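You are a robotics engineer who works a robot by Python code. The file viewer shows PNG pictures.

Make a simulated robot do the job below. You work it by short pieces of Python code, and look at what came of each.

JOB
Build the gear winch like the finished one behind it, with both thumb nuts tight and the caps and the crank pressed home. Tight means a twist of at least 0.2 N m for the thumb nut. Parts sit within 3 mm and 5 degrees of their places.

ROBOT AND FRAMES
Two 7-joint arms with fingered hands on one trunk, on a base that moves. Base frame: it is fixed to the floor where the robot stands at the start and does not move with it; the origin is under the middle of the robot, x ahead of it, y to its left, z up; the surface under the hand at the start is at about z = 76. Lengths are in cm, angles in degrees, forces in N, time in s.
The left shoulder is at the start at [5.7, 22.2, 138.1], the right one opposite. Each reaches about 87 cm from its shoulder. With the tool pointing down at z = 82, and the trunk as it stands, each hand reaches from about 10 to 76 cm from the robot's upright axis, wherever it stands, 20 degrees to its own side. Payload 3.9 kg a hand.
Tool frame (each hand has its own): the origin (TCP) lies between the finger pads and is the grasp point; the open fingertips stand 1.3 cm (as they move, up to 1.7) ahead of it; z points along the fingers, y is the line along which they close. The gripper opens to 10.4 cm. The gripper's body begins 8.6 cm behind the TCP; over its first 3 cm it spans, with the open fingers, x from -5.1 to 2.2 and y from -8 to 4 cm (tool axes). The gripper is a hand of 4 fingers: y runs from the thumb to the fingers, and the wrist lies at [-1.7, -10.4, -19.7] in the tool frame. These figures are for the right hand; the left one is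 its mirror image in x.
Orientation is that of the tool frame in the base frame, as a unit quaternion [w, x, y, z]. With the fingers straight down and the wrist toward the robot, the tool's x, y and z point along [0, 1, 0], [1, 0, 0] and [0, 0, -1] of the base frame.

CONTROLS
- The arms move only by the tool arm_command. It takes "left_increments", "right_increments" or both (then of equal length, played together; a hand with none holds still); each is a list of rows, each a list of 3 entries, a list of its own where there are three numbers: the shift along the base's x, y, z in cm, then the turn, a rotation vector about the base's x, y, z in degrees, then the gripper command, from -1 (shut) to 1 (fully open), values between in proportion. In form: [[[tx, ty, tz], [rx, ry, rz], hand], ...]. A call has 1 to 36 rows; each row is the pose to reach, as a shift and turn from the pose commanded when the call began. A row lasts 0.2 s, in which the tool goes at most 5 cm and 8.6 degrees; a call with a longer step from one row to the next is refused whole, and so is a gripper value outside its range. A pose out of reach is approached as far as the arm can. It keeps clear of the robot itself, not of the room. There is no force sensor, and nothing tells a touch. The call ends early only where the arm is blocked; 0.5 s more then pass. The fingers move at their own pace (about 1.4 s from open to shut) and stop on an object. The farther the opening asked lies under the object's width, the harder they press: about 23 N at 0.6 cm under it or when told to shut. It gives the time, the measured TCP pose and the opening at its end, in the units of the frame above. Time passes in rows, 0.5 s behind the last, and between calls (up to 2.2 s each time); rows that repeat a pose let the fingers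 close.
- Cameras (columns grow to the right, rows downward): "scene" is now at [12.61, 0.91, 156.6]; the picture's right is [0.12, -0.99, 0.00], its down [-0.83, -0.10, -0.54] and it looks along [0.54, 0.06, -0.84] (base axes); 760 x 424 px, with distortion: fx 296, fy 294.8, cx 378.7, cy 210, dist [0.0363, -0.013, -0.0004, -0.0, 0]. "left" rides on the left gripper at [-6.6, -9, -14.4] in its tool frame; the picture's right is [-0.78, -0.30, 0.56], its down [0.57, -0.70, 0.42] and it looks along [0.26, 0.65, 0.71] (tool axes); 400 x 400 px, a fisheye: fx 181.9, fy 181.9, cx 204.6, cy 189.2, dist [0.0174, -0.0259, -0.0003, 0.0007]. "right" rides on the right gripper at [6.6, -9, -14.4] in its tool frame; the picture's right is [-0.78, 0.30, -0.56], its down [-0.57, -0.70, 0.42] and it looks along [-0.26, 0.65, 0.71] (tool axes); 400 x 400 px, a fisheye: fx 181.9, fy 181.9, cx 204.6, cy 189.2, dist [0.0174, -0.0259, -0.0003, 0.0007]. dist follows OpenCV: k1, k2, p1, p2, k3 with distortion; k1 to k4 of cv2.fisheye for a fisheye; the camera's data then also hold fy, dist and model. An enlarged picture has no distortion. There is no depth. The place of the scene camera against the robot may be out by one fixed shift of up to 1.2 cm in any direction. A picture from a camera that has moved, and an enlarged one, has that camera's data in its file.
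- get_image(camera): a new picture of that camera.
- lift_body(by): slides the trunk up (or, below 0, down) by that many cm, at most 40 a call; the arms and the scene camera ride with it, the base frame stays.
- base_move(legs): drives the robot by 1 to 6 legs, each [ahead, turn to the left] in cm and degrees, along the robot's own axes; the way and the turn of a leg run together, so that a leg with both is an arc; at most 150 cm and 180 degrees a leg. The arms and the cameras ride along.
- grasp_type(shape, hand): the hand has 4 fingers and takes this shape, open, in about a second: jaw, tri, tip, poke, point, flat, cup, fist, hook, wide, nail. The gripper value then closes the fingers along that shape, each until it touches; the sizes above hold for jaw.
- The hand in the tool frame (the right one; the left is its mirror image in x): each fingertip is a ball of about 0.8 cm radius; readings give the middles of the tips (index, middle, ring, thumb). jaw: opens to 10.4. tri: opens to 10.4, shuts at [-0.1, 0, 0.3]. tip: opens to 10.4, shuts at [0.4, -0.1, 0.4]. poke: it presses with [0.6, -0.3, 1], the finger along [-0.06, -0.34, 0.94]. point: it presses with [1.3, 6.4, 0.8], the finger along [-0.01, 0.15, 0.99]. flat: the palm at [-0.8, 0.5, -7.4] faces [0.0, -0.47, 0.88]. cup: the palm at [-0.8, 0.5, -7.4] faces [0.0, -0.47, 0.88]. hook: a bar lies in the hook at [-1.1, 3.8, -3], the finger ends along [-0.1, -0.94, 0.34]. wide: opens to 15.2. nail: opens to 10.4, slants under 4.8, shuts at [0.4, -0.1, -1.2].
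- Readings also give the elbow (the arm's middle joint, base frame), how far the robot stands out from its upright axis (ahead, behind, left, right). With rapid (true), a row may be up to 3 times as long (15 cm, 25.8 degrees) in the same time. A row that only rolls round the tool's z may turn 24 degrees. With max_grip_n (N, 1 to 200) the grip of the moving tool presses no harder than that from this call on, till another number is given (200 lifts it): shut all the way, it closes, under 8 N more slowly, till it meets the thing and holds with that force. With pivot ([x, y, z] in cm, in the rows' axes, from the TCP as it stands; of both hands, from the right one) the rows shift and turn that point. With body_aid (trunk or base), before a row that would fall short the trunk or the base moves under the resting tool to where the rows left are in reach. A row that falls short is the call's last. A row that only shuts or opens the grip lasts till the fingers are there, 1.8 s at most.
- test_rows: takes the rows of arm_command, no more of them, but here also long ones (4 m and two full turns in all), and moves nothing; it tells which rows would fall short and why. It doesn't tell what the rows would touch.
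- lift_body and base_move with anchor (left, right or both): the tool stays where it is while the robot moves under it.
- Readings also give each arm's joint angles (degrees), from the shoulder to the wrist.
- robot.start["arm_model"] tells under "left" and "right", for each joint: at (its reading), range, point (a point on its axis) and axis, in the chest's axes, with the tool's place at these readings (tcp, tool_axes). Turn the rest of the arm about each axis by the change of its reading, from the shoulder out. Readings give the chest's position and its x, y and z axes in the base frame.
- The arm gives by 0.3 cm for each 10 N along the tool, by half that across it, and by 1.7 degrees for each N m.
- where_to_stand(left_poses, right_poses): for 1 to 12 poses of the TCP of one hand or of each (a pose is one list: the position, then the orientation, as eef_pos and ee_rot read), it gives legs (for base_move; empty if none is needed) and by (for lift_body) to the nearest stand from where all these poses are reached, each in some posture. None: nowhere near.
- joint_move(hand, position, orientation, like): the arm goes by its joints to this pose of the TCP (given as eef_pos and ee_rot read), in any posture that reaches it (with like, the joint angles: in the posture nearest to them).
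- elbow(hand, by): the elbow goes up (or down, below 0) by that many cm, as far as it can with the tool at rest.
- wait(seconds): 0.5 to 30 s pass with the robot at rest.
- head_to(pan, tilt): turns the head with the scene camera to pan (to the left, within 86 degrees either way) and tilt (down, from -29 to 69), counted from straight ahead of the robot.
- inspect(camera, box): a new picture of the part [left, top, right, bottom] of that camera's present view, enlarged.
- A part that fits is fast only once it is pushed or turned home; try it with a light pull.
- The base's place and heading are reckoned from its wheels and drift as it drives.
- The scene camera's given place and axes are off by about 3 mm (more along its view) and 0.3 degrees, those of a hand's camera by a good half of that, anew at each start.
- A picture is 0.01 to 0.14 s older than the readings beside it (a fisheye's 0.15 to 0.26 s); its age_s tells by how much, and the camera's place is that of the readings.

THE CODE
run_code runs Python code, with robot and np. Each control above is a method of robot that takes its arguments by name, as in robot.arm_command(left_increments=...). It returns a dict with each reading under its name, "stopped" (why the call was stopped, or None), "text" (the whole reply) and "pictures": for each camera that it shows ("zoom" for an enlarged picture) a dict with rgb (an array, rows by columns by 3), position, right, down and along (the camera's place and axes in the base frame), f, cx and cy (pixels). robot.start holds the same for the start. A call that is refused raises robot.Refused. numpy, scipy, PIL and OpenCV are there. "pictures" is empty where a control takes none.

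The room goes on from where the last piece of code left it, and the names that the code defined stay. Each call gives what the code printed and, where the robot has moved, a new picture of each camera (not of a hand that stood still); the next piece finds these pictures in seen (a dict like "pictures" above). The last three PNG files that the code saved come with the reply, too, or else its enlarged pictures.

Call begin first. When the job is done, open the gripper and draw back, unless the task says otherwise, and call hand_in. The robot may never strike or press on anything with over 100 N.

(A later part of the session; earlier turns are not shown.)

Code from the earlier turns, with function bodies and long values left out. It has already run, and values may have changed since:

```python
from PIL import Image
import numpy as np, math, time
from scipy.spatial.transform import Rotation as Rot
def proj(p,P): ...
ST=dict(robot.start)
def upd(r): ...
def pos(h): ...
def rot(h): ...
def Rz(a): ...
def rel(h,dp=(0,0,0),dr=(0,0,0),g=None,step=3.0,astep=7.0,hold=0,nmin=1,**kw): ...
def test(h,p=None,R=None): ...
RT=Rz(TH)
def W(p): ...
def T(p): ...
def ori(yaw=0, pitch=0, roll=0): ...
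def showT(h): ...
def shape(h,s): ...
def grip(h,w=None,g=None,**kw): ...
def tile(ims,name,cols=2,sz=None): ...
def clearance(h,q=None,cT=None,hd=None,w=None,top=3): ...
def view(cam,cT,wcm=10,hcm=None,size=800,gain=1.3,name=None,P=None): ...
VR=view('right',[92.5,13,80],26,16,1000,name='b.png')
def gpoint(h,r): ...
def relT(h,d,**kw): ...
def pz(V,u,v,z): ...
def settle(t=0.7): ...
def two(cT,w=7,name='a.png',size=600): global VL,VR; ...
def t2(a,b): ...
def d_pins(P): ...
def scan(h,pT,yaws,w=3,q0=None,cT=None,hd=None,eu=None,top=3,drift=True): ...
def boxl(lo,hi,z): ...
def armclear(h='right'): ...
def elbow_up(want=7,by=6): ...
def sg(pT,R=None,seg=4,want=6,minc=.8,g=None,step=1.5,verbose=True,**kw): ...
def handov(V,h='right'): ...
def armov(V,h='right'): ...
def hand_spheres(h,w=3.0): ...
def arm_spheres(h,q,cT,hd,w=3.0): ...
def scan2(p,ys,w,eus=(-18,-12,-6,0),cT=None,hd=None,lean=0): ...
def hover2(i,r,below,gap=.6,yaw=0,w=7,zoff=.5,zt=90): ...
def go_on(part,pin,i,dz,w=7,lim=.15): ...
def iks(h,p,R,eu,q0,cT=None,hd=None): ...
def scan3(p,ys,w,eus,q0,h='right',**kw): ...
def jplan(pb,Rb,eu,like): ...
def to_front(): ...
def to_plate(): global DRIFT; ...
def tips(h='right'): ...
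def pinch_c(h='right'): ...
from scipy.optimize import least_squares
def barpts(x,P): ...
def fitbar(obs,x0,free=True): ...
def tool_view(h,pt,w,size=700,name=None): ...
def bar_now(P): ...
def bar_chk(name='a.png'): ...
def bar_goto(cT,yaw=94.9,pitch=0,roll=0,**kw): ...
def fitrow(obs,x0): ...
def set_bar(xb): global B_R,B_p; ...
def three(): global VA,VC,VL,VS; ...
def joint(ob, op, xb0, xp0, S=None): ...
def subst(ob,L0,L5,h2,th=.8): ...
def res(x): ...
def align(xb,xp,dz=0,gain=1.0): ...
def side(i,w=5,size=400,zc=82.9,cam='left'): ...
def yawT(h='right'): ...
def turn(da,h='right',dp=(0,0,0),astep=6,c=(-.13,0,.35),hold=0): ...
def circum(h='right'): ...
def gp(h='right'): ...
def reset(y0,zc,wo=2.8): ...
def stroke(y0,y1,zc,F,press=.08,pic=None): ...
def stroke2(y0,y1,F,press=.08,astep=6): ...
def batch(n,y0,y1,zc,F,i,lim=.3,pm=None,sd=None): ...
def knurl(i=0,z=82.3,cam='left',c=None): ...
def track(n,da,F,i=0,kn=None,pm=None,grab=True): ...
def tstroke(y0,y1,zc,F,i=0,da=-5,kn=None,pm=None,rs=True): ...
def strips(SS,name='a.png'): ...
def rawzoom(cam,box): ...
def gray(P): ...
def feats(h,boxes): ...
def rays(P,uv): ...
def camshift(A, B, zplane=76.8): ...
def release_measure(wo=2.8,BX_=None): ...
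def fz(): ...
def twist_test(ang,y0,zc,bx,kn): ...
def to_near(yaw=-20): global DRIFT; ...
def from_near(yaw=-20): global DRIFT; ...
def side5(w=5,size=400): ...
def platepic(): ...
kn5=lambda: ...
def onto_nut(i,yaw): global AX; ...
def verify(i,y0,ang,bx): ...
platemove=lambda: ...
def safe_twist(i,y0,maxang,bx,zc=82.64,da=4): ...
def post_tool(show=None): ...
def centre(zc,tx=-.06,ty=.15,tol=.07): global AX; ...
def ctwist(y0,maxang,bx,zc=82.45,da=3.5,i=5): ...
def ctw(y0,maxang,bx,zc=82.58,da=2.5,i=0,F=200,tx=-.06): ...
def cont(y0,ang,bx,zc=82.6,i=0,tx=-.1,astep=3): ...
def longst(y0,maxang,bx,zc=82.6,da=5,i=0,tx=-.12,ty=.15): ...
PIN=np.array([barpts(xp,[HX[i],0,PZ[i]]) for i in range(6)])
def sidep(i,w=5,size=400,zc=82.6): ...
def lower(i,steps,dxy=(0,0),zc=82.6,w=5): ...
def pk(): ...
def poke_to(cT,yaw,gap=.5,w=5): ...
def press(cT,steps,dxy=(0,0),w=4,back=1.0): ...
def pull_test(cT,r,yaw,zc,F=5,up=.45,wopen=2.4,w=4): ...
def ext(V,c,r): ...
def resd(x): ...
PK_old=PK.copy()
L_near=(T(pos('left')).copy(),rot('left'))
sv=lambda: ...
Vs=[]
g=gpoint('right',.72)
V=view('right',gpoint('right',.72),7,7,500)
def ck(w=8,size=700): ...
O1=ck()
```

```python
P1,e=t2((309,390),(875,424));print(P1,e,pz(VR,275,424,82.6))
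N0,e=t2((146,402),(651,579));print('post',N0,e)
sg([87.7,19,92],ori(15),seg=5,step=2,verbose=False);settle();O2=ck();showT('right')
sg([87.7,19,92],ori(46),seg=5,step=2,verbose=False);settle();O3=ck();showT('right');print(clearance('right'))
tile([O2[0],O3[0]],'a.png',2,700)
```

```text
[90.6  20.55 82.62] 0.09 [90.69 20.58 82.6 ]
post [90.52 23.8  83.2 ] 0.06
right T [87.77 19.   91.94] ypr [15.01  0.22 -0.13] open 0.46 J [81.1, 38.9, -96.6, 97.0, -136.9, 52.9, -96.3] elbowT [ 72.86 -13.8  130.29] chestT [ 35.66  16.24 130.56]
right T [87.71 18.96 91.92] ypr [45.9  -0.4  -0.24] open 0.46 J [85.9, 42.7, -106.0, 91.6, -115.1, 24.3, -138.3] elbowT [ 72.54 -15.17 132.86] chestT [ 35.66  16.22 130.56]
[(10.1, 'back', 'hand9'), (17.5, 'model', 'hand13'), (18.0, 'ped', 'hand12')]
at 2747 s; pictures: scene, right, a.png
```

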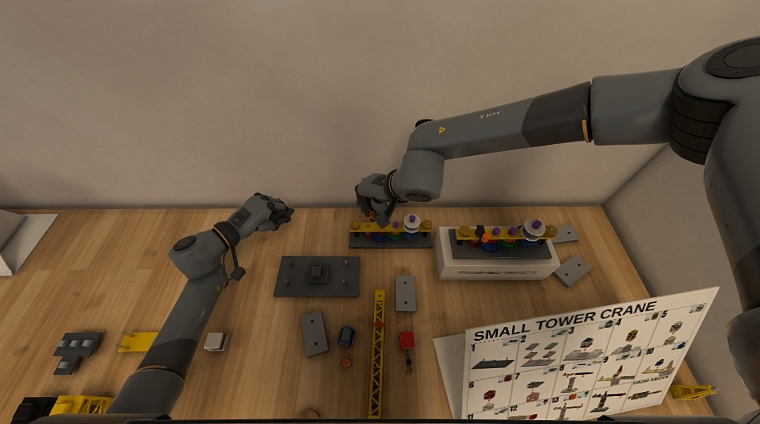

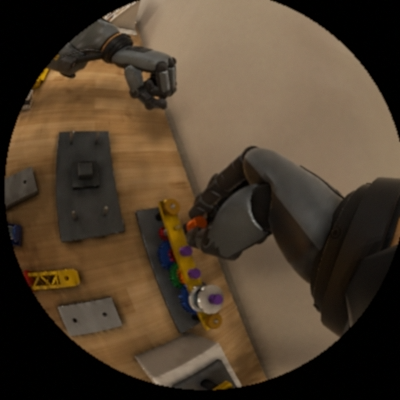

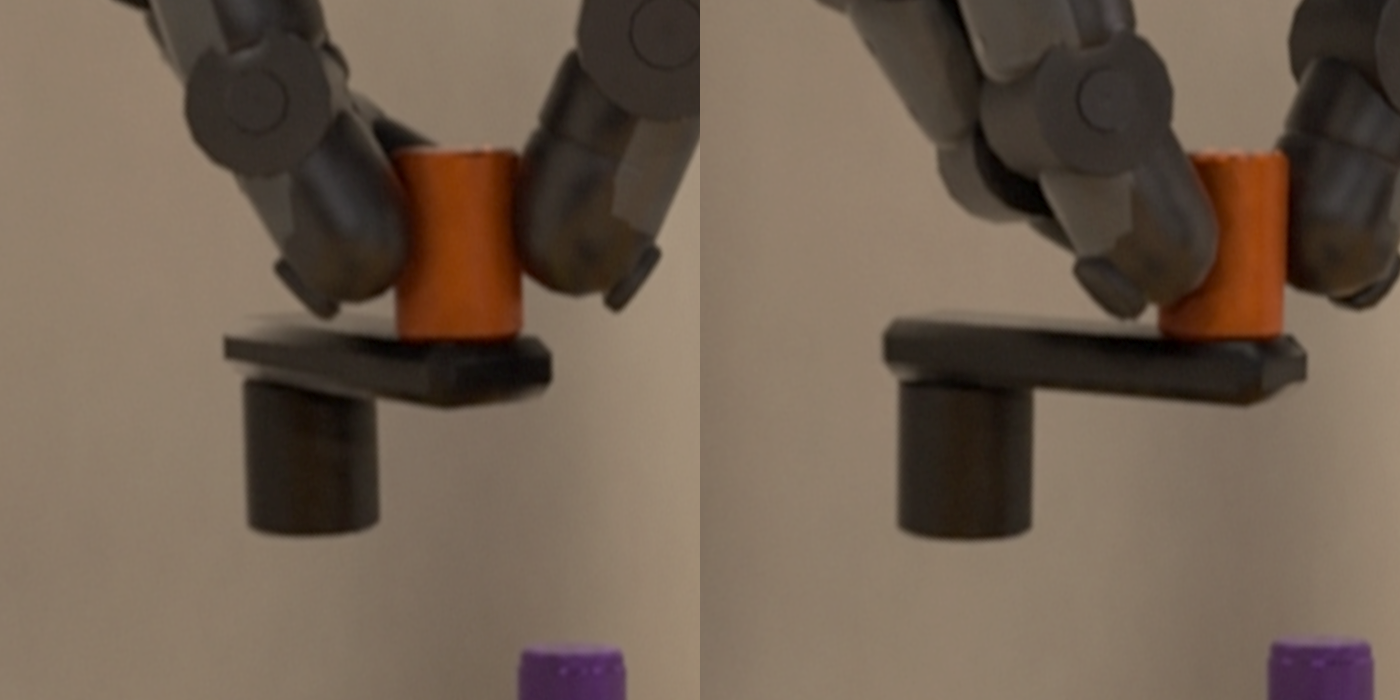

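```python
obs=[(O1,dict(hb=(383,524),ht=(372.5,400),kb=(356,334),kt=(341,148))),
     (O2,dict(hb=(314,525),ht=(310.5,385),kb=(460,335),kt=(457,152))),
     (O3,dict(hb=(264.5,529),ht=(265.5,385),kb=(521,333),kt=(525,156)))]
def cmodel(x):
    L,h1,h2=x[6:9];return dict(hb=np.array([0,0,0.]),ht=np.array([0,0,1.7]),kb=np.array([L,0,h1]),kt=np.array([L,0,h2]))
R00=(O3[2].inv()*RT*Rz(180))
def cres(x):
    Rc=Rot.from_rotvec(x[3:6],degrees=True)*R00;M=cmodel(x);out=[]
    for (V,p,R),d in obs:
        for k,px in d.items():
            e=proj(V,p+R.apply(x[:3]+Rc.apply(M[k])))-np.array(px)
            if k=='ht': e[1]*=.1
            out+=list(e)
    out+=[(x[6]-3.35)*100,(x[7]-2.3)*30,(x[8]-4.3)*30]
    return np.array(out)
s=least_squares(cres,[-2.5,2.4,3.8,0,0,0,3.35,2.3,4.3]);print(np.round(s.x,2),np.round(s.fun,0))
HB=s.x[:3].copy();RC=Rot.from_rotvec(s.x[3:6],degrees=True)*R00
Rw=RT.inv()*rot('right')*RC;print('crank axes in T: x',Rw.apply([1,0,0]),'z',Rw.apply([0,0,1]))
RH=RT*Rz(180.7)*RC.inv();print('hand change',T((RH*rot('right').inv()).as_rotvec(degrees=True)))
hub=lambda:T(pos('right')+rot('right').apply(HB));print(hub())
```

```text
[-2.55  2.04  3.74  1.27 -4.82  1.08  3.36  2.42  4.39] [-2.  1. -0. -2. -1. -1.  2.  1.  1. -1.  0. -0.  1.  0. -1.  0.  1. -3. -0. -0.  1.  1. -2.  0.  1.  4.  3.]
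crank axes in T: x [-1.    0.02 -0.05] z [-0.04  0.07  1.  ]
hand change [4.25 2.61 1.75]
[90.96 18.62 88.18]
at 2747 s; pictures: none, as the robot has not moved
```

```python
P1=np.array([90.62,20.56,82.6])
def hub_to(c,R=None,**kw):
    R=rot('right') if R is None else R
    sg(np.array(c)-T(R.apply(HB)),R,verbose=False,**kw);settle()
hub_to(P1+[0,0,4.5],RH,seg=4,step=1);showT('right');print(hub(),clearance('right'))
print(test('right',W(P1+[0,0,-1.3]-T(RH.apply(HB))),RH)[:200])
relT('right',P1+[0,0,1.0]-hub(),step=.6);settle();print(hub());showT('right')
two(P1+[-1,0,1.5],8)
```

```text
right T [87.55 20.45 91.06] ypr [47.72  0.95  4.93] open 0.46 J [84.4, 41.2, -108.3, 87.0, -101.7, 16.5, -150.6] elbowT [ 72.49 -14.93 131.43] chestT [ 35.66  16.21 130.56]
[90.61 20.51 87.15] [(9.7, 'back', 'hand9'), (17.0, 'model', 'hand17'), (18.5, 'ped', 'hand13')]
every row is in reach
right fingertips at the last pose, as now bent (base frame): [[82.6, 36.5, 84.7], [83.9, 35.0, 84.8], [85.4, 32.9, 91.4], [82.0, 34.1, 84.8]]
[90.7  20.57 83.56]
right T [87.64 20.5  87.47] ypr [47.72  0.95  4.93] open 0.31 J [81.2, 37.4, -109.5, 82.3, -104.3, 14.0, -149.3] elbowT [ 72.9  -13.31 129.37] chestT [ 35.66  16.22 130.56]
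cams [74.33 46.37 90.34] [ 77.59  17.26 102.43]
at 2751 s; pictures: scene, right, a.png
```

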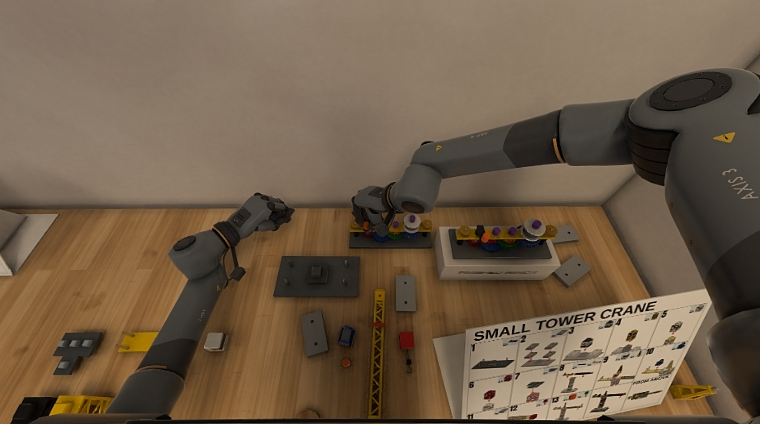

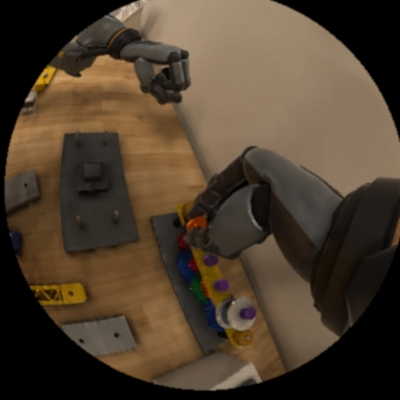

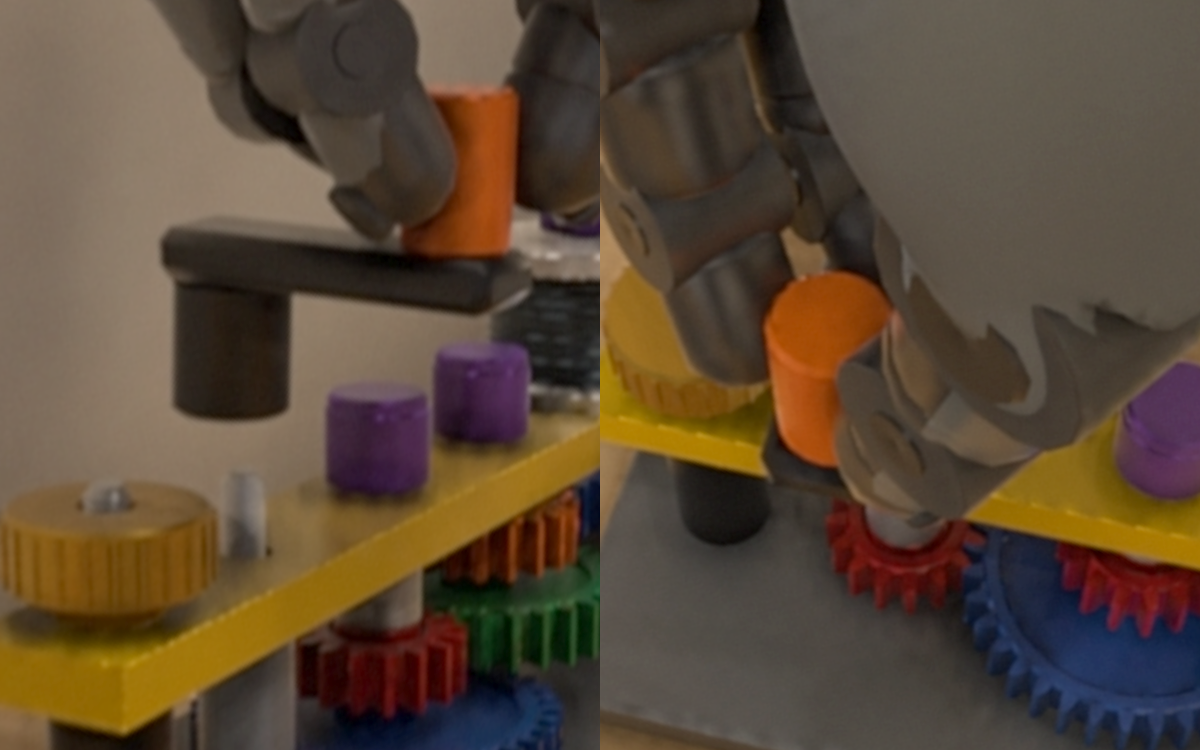

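```python
VA=view('left',P1+[0,0,.6],4,4,600)
L_plate=(T(pos('left')).copy(),rot('left'))
dpL=np.array([84.3,35.0,86.8])-T(pos('left'));print(test('left',W(T(pos('left'))+dpL),Rot.from_rotvec([0,0,36],degrees=True)*rot('left'))[:200])
rel('left',W(dpL),[0,0,36],step=1.0,astep=4);settle();showT('left')
VB=view('left',P1+[0,0,.6],4,4,600);print(T(VB['position']));tile([VA,VB],'a.png',2,600);print(hub())
```

```text
every row is in reach
left fingertips at the last pose, as now bent (base frame): [[72.9, 47.4, 90.4], [72.6, 49.3, 90.2], [71.8, 51.1, 90.4], [77.2, 46.8, 89.3]]
left T [84.19 34.78 86.78] ypr [-2.46 45.36  0.1 ] open 0.0 J [-11.5, 44.1, -38.1, 116.6, 113.6, 38.9, -81.3] elbowT [ 38.59  57.5  108.6 ] chestT [ 35.67  16.23 130.58]
[67.46 29.11 90.51]
[90.73 20.57 83.52]
at 2756 s; pictures: scene, left, a.png
```

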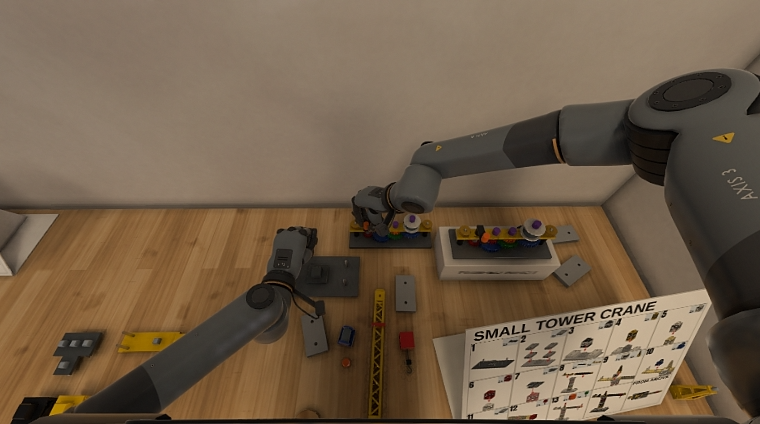

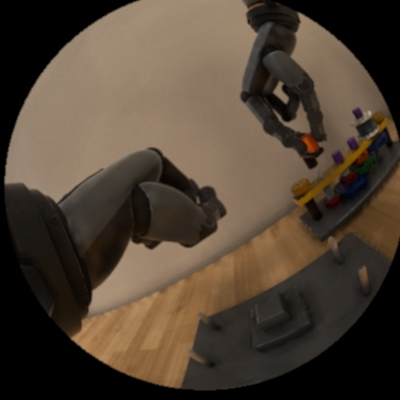

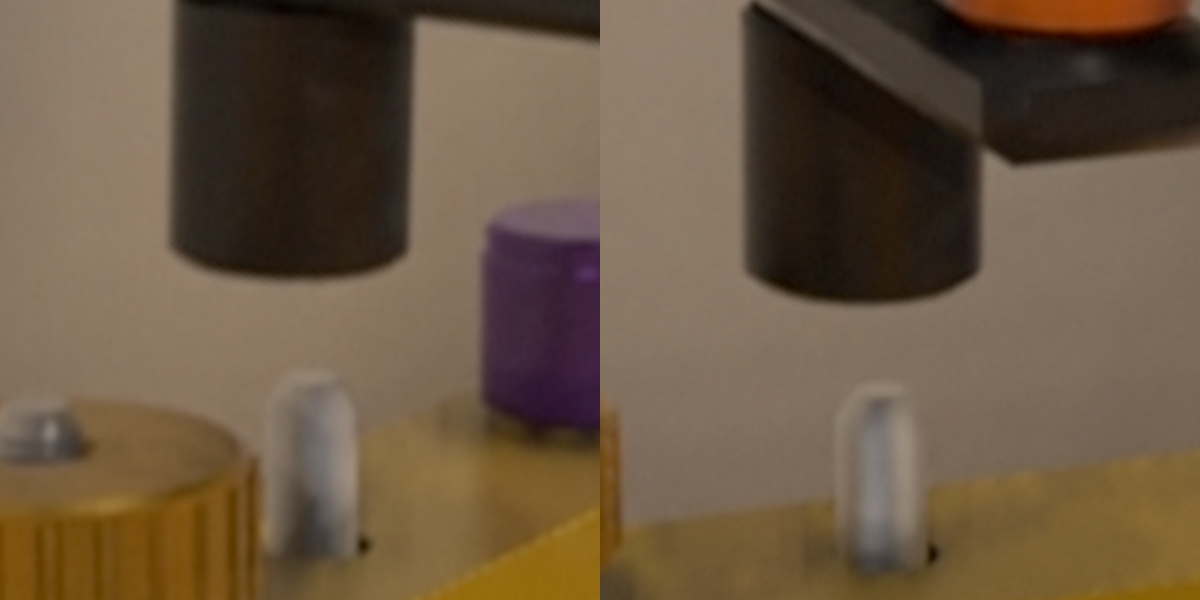

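```python
relT('right',[-.11,-.09,-.6],step=.15);settle();print(hub(),ST['right_opening'])
vb=lambda w=4,s=500:view('left',P1+[0,0,.3],w,w,s)
tile([vb(4,600)],'a.png',1,600)
```

```text
[90.58 20.51 82.95] 0.24
at 2758 s; pictures: scene, right, a.png
```

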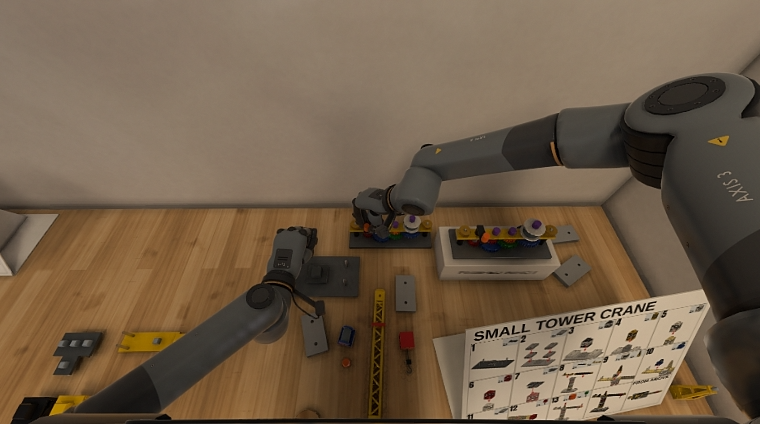

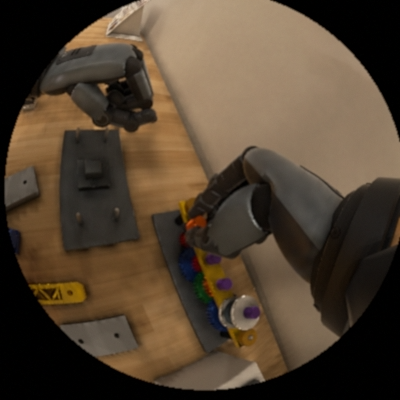

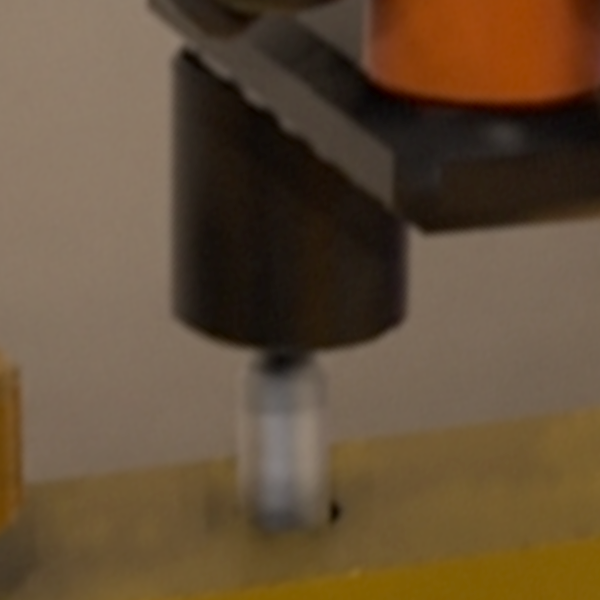

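```python
vw=lambda:view('left',P1+[-1,0,1.2],7,7,500)
Vs=[]
for i,dz in enumerate((.45,.35)):
    relT('right',[.02 if i==0 else 0,.02 if i==0 else 0,-dz],step=.1);settle();print(hub(),ST['right_opening']);Vs.append(vw())
tile(Vs,'a.png',2,600)
```

```text
[90.56 20.45 82.59] 0.31
[90.58 20.42 82.22] 0.31
at 2762 s; pictures: scene, right, a.png
```

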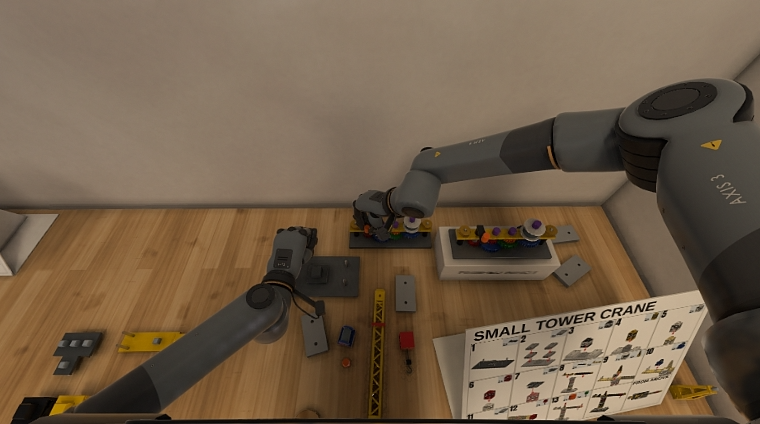

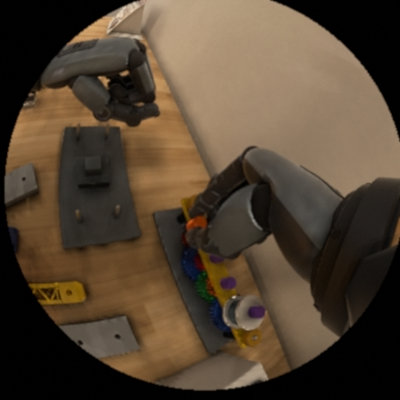

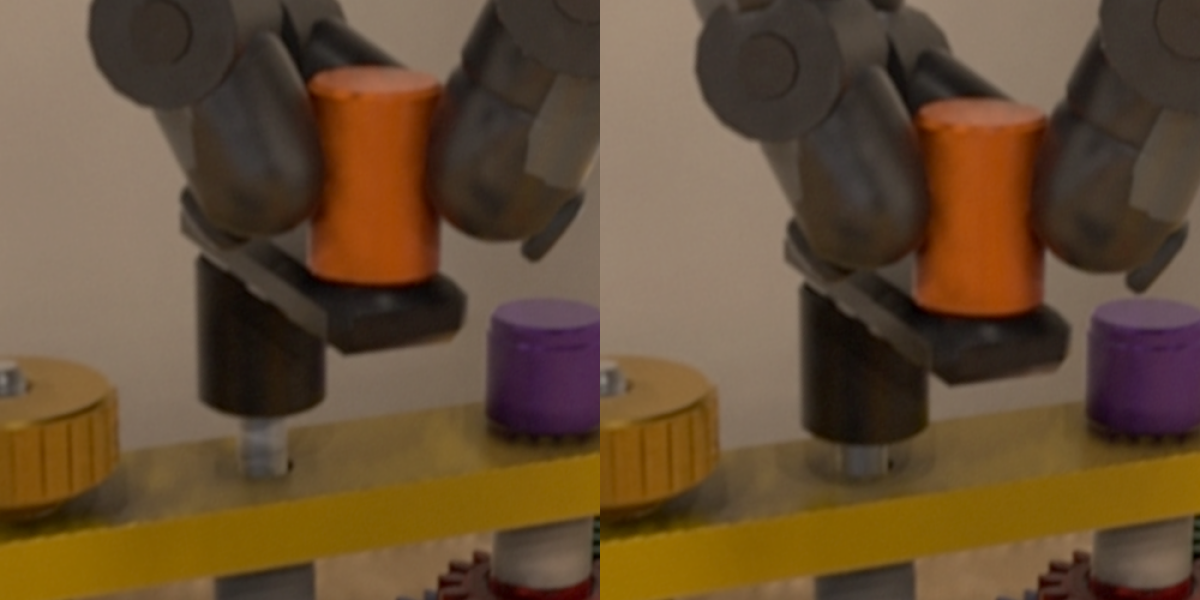

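```python
relT('right',[0,0,-.4],step=.1);settle();print(hub(),ST['right_opening']);Vs=[vw()]
grip('right',3.0);settle();Vs.append(vw())
relT('right',[0,0,2],step=.5);relT('right',[0,0,6],step=1.5);settle();Vs.append(vw());tile(Vs,'b.png',3,500)
sg([88,17,96],ori(15),seg=5,step=2,verbose=False);settle();two(P1+[-1.3,0,1.5],9)
```

```text
[90.62 20.59 81.78] 0.31
cams [67.46 29.11 90.51] [ 77.78  20.82 110.71]
at 2772 s; pictures: scene, right, b.png, a.png
```

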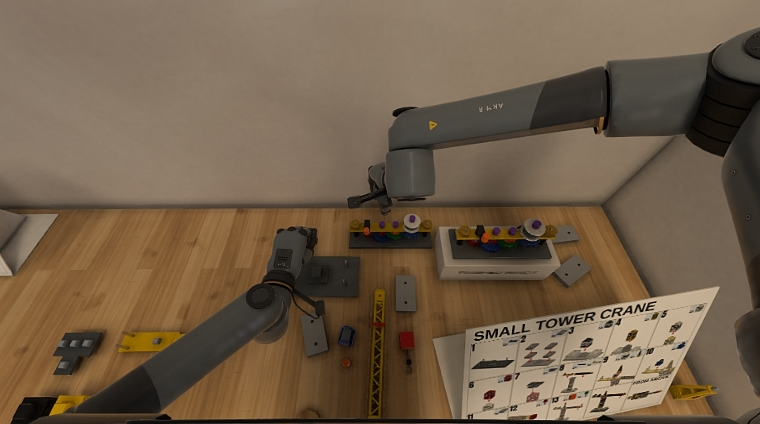

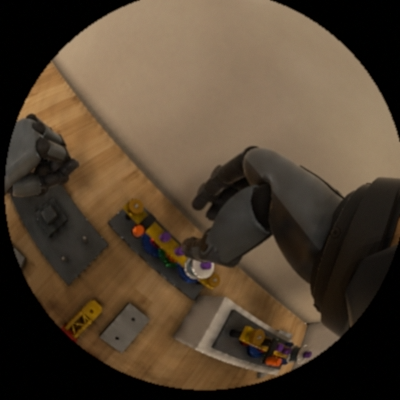

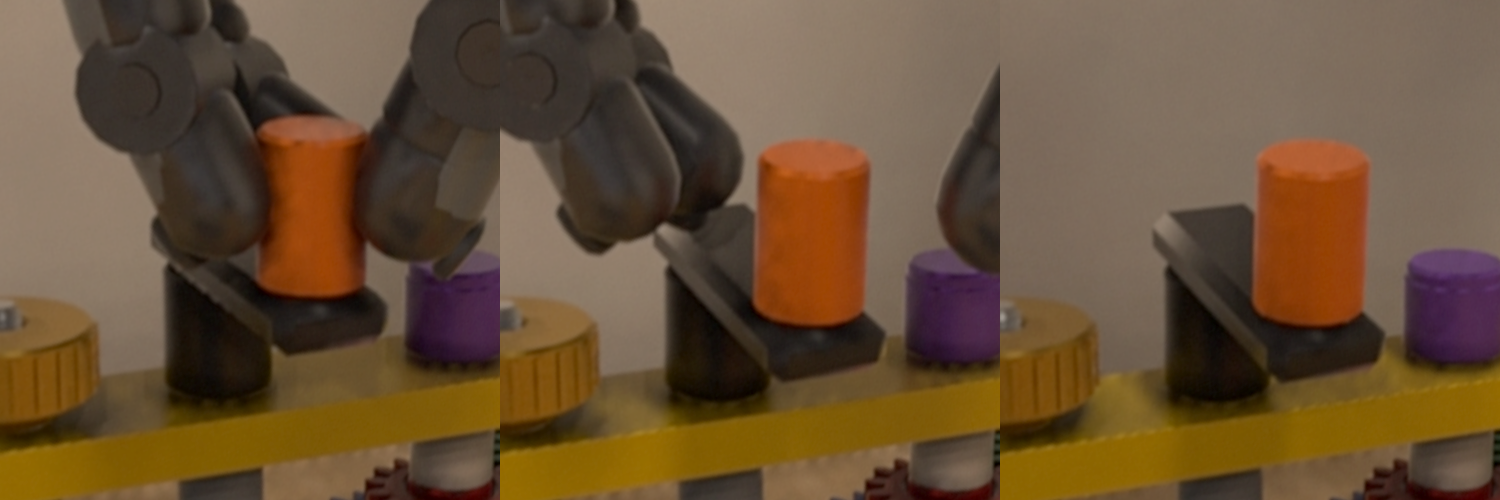

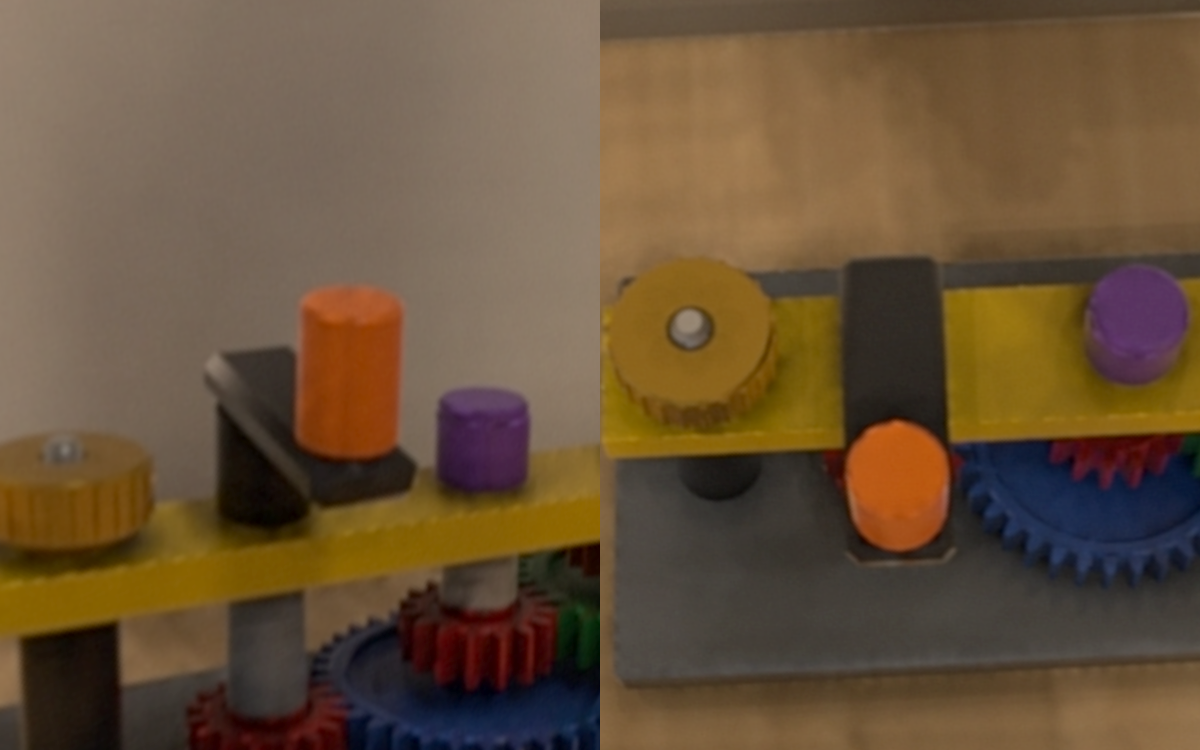

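```python
C2,e=t2((484,402),(1137,313));print('cap2',C2,e)
print(test('left',W(L_plate[0]),L_plate[1])[:300])
dr=(L_plate[1]*rot('left').inv()).as_rotvec(degrees=True)
r=rel('left',W(L_plate[0]-T(pos('left'))),dr,step=1.0,astep=4);print(r['stopped']);settle();showT('left')
shape('right','poke');grip('right',g=-1,max_grip_n=200);settle();print(ST['right_fingertips'])
two(P1+[-1.3,0,1.5],9)
```

```text
cap2 [90.81 16.7  82.87] 0.06
every row is in reach
left fingertips at the last pose, as now bent (base frame): [[79.0, 57.6, 90.1], [79.8, 59.4, 90.0], [80.2, 61.3, 90.1], [82.1, 54.6, 89.0]]
None
left T [91.41 41.36 86.54] ypr [-38.55  45.11   0.24] open 0.0 J [19.6, 63.2, -67.5, 88.1, 52.8, 35.0, 3.6] elbowT [ 51.07  62.98 116.68] chestT [ 35.65  16.22 130.58]
[[0.66, -0.02, 0.24], [-1.14, -0.42, -4.62], [-3.06, -0.66, -5.4], [0.7, -0.28, -3.96]]
cams [74.47 46.66 90.35] [ 77.77  20.83 110.7 ]
at 2778 s; pictures: scene, right, left, a.png
```

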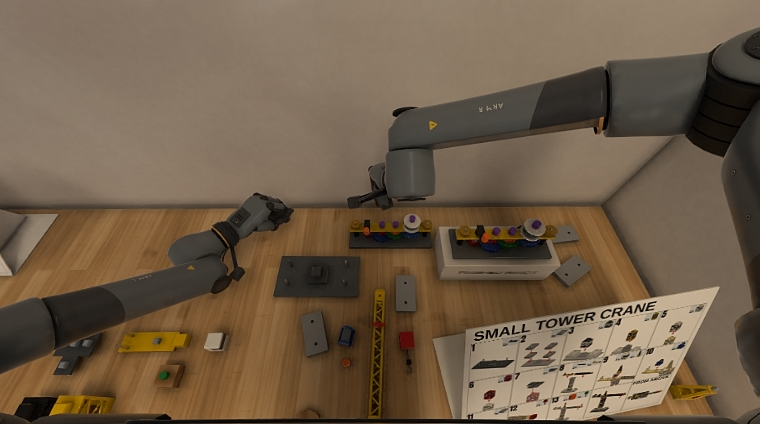

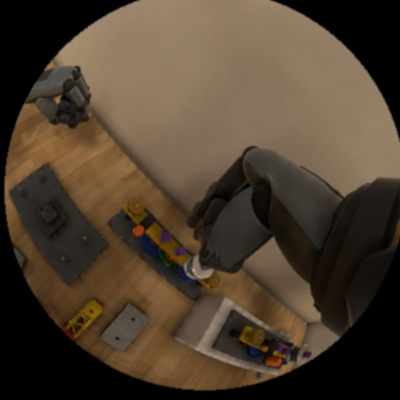

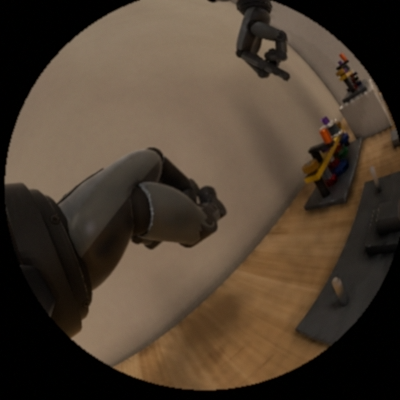

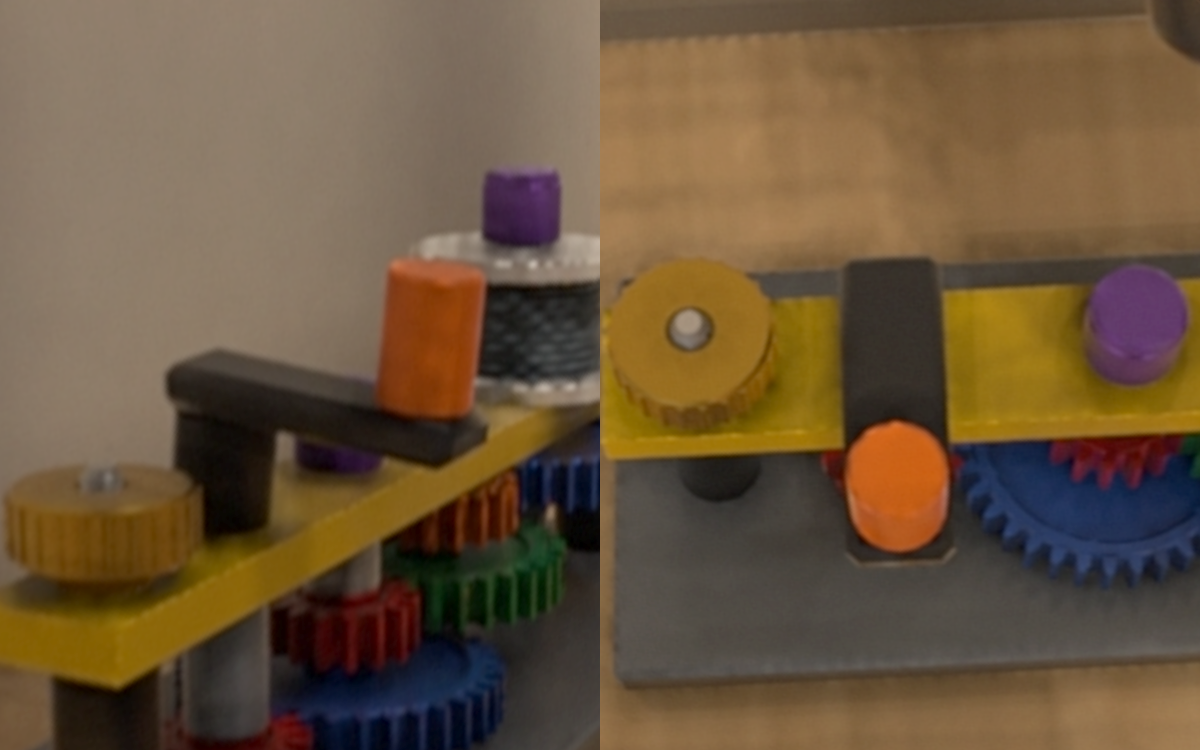

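```python
PK=PK_old.copy()
CH=np.array([90.72,20.56,84.0])
poke_to(CH,-20,gap=.6,w=7);showT('right')
```

```text
[90.59 20.55 84.55]
cams [74.45 46.55 90.25] [ 83.92  29.03 100.13]
right T [90.23 20.   85.7 ] ypr [-19.78   0.07   0.09] open 0.01 J [76.1, 20.3, -96.7, 74.8, -135.9, 70.2, -70.9] elbowT [ 73.04  -5.54 124.66] chestT [ 35.66  16.23 130.58]
at 2785 s; pictures: scene, right, a.png
```

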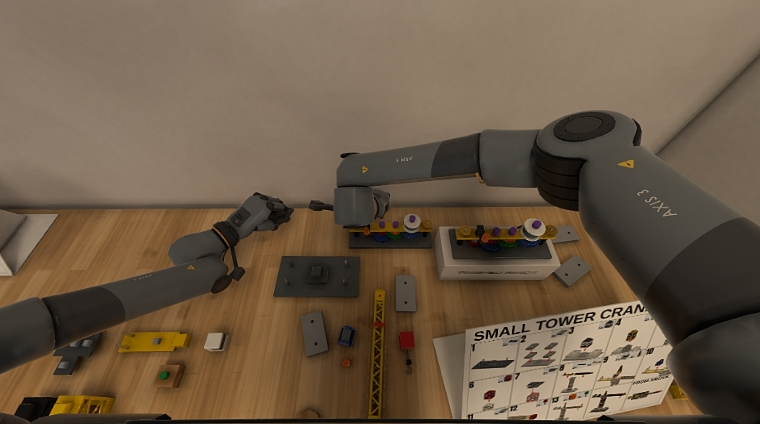

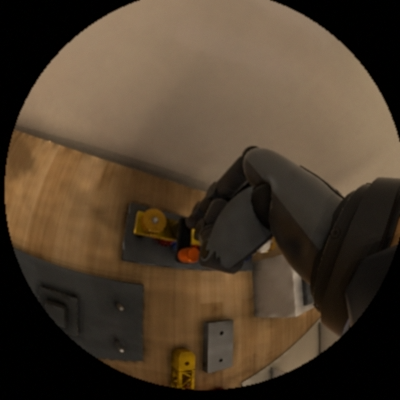

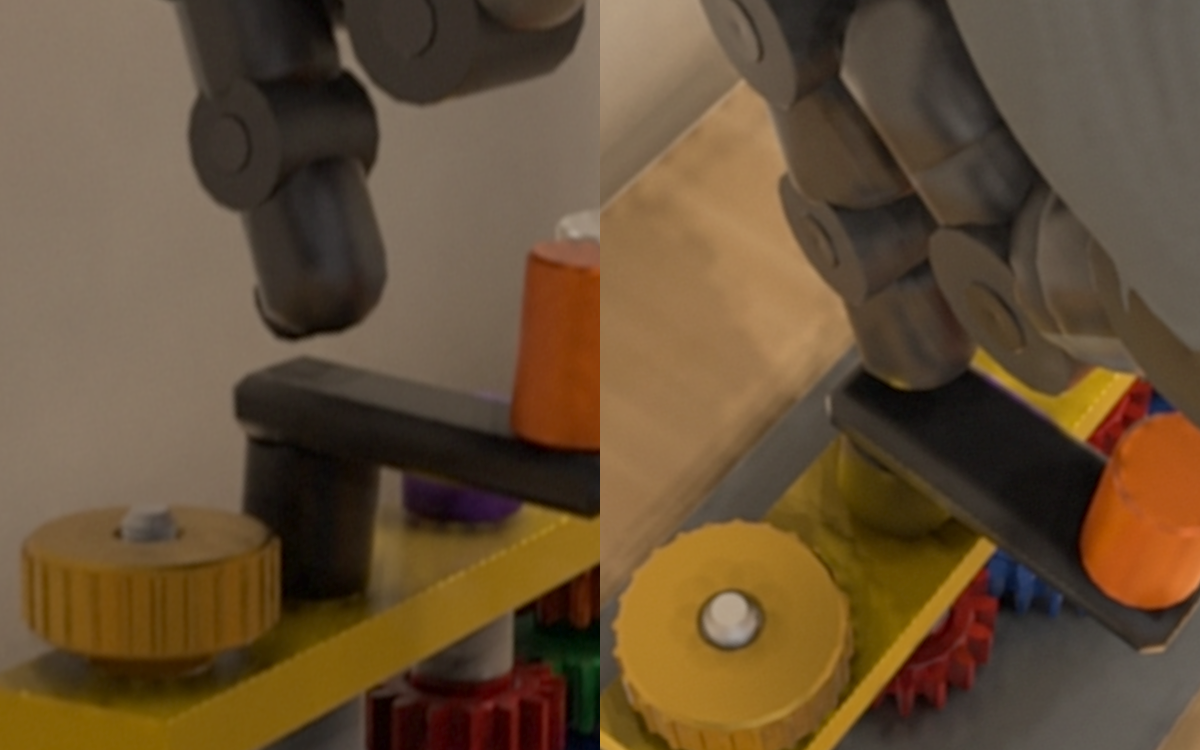

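```python
sv=lambda:view('left',[89.3,20.5,83.8],7,7,600)
Vs=[sv()];z0=T(pos('right'))[2]
for d in([.08,0,-.55],[0,0,-.2]):
    relT('right',d,step=.1);settle();print(pk(),T(pos('right'))[2]-z0);Vs.append(sv())
tile(Vs,'a.png',3,530)
```

```text
[90.78 20.62 84.25] -0.29999999999999716
[90.79 20.57 84.16] -0.39000000000000057
at 2788 s; pictures: scene, right, a.png
```

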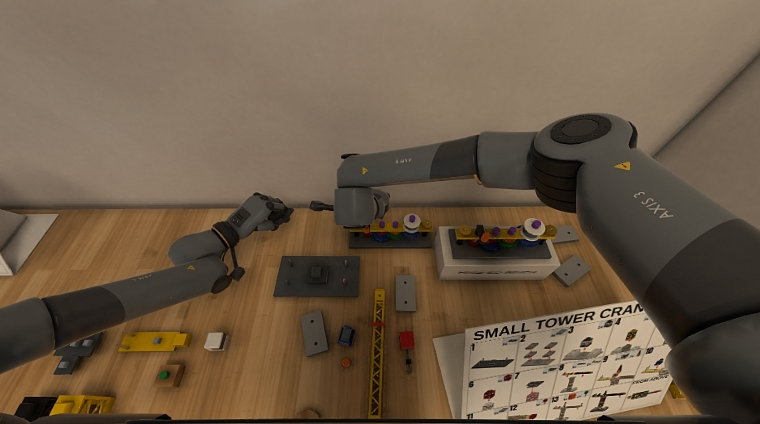

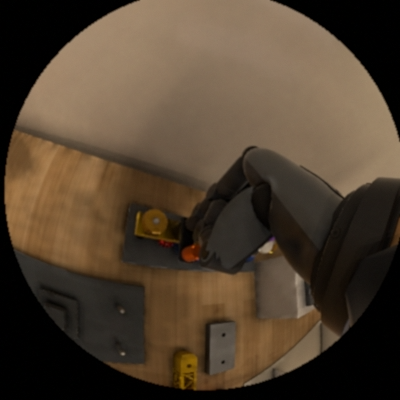

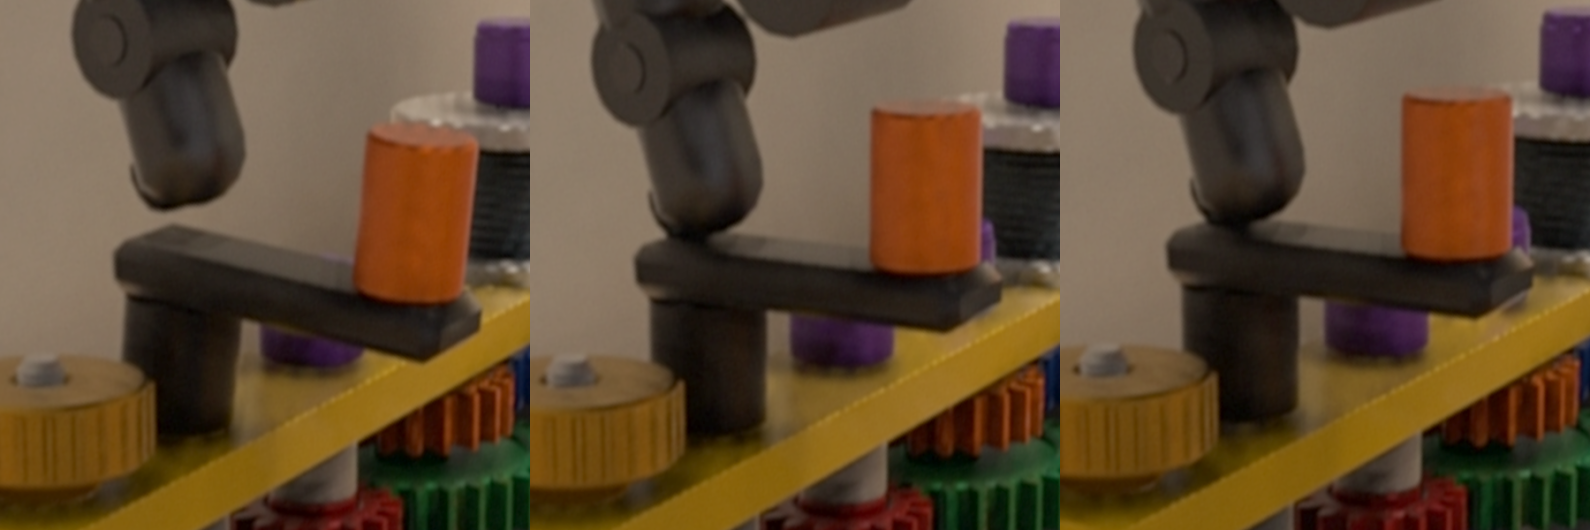

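```python
Vs=[]
for d in([0,0,-.4],[0,0,-.35]):
    relT('right',d,step=.12);settle();print(pk(),T(pos('right'))[2]-z0,ST['right_fingertips'][0]);Vs.append(sv())
relT('right',[0,0,1.1],step=.3);relT('right',[0,0,1.5],step=.6);settle();Vs.append(sv())
tile(Vs,'a.png',3,530)
```

```text
[90.79 20.61 84.04] -0.5100000000000051 [0.77, -0.08, 0.18]
[91.23 20.44 83.97] -0.5900000000000034 [0.64, -0.52, 0.13]
at 2795 s; pictures: scene, right, a.png
```

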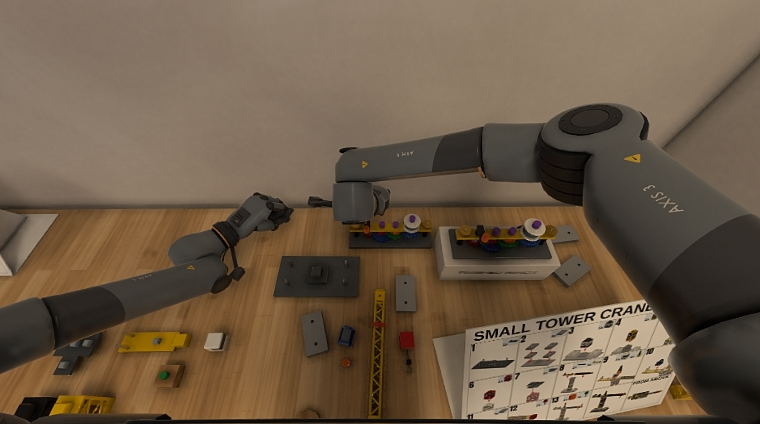

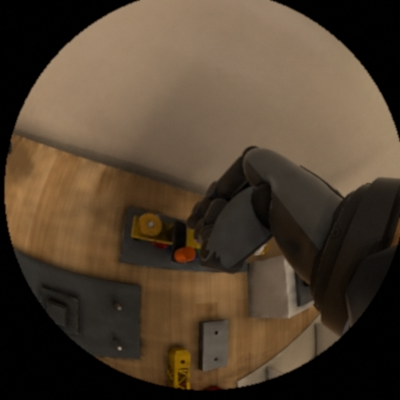

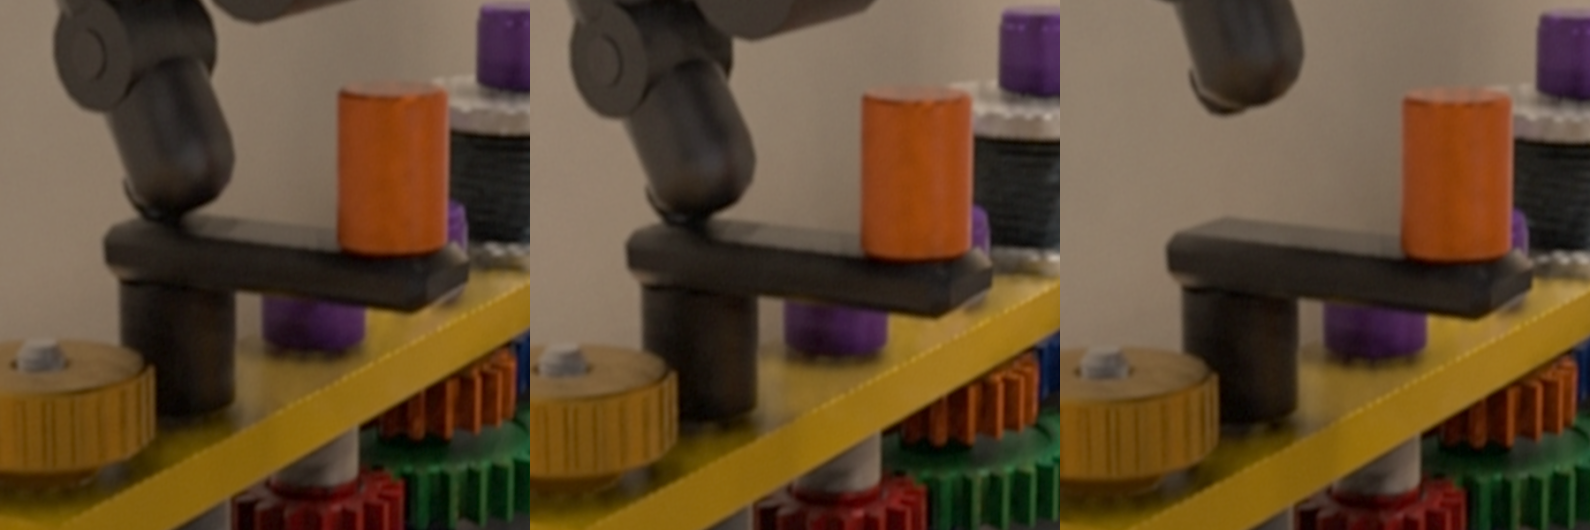

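```python
relT('right',[0,0,7],step=1.5);shape('right','tri');grip('right',6)
sg([86,14,104],ori(15),seg=5,step=2,verbose=False);settle();showT('right')
A=view('right',[90.5,14,81],26,13,1400);B=view('right',[85,-12,90],26,13,1400)
S1=view('scene',[90.5,14,81],26,13,1400);S2=view('scene',[85,-12.5,90],26,13,1400)
Image.fromarray(np.vstack([A['rgb'],B['rgb']])).save('a.png');Image.fromarray(np.vstack([S1['rgb'],S2['rgb']])).save('b.png')
```

```text
right T [ 85.84  14.09 103.99] ypr [14.69  0.19  0.12] open 6.15 J [92.5, 57.9, -94.1, 114.4, -123.0, 55.9, -102.9] elbowT [ 69.42 -20.38 138.22] chestT [ 35.6   16.29 130.57]
at 2803 s; pictures: scene, right, a.png, b.png
```

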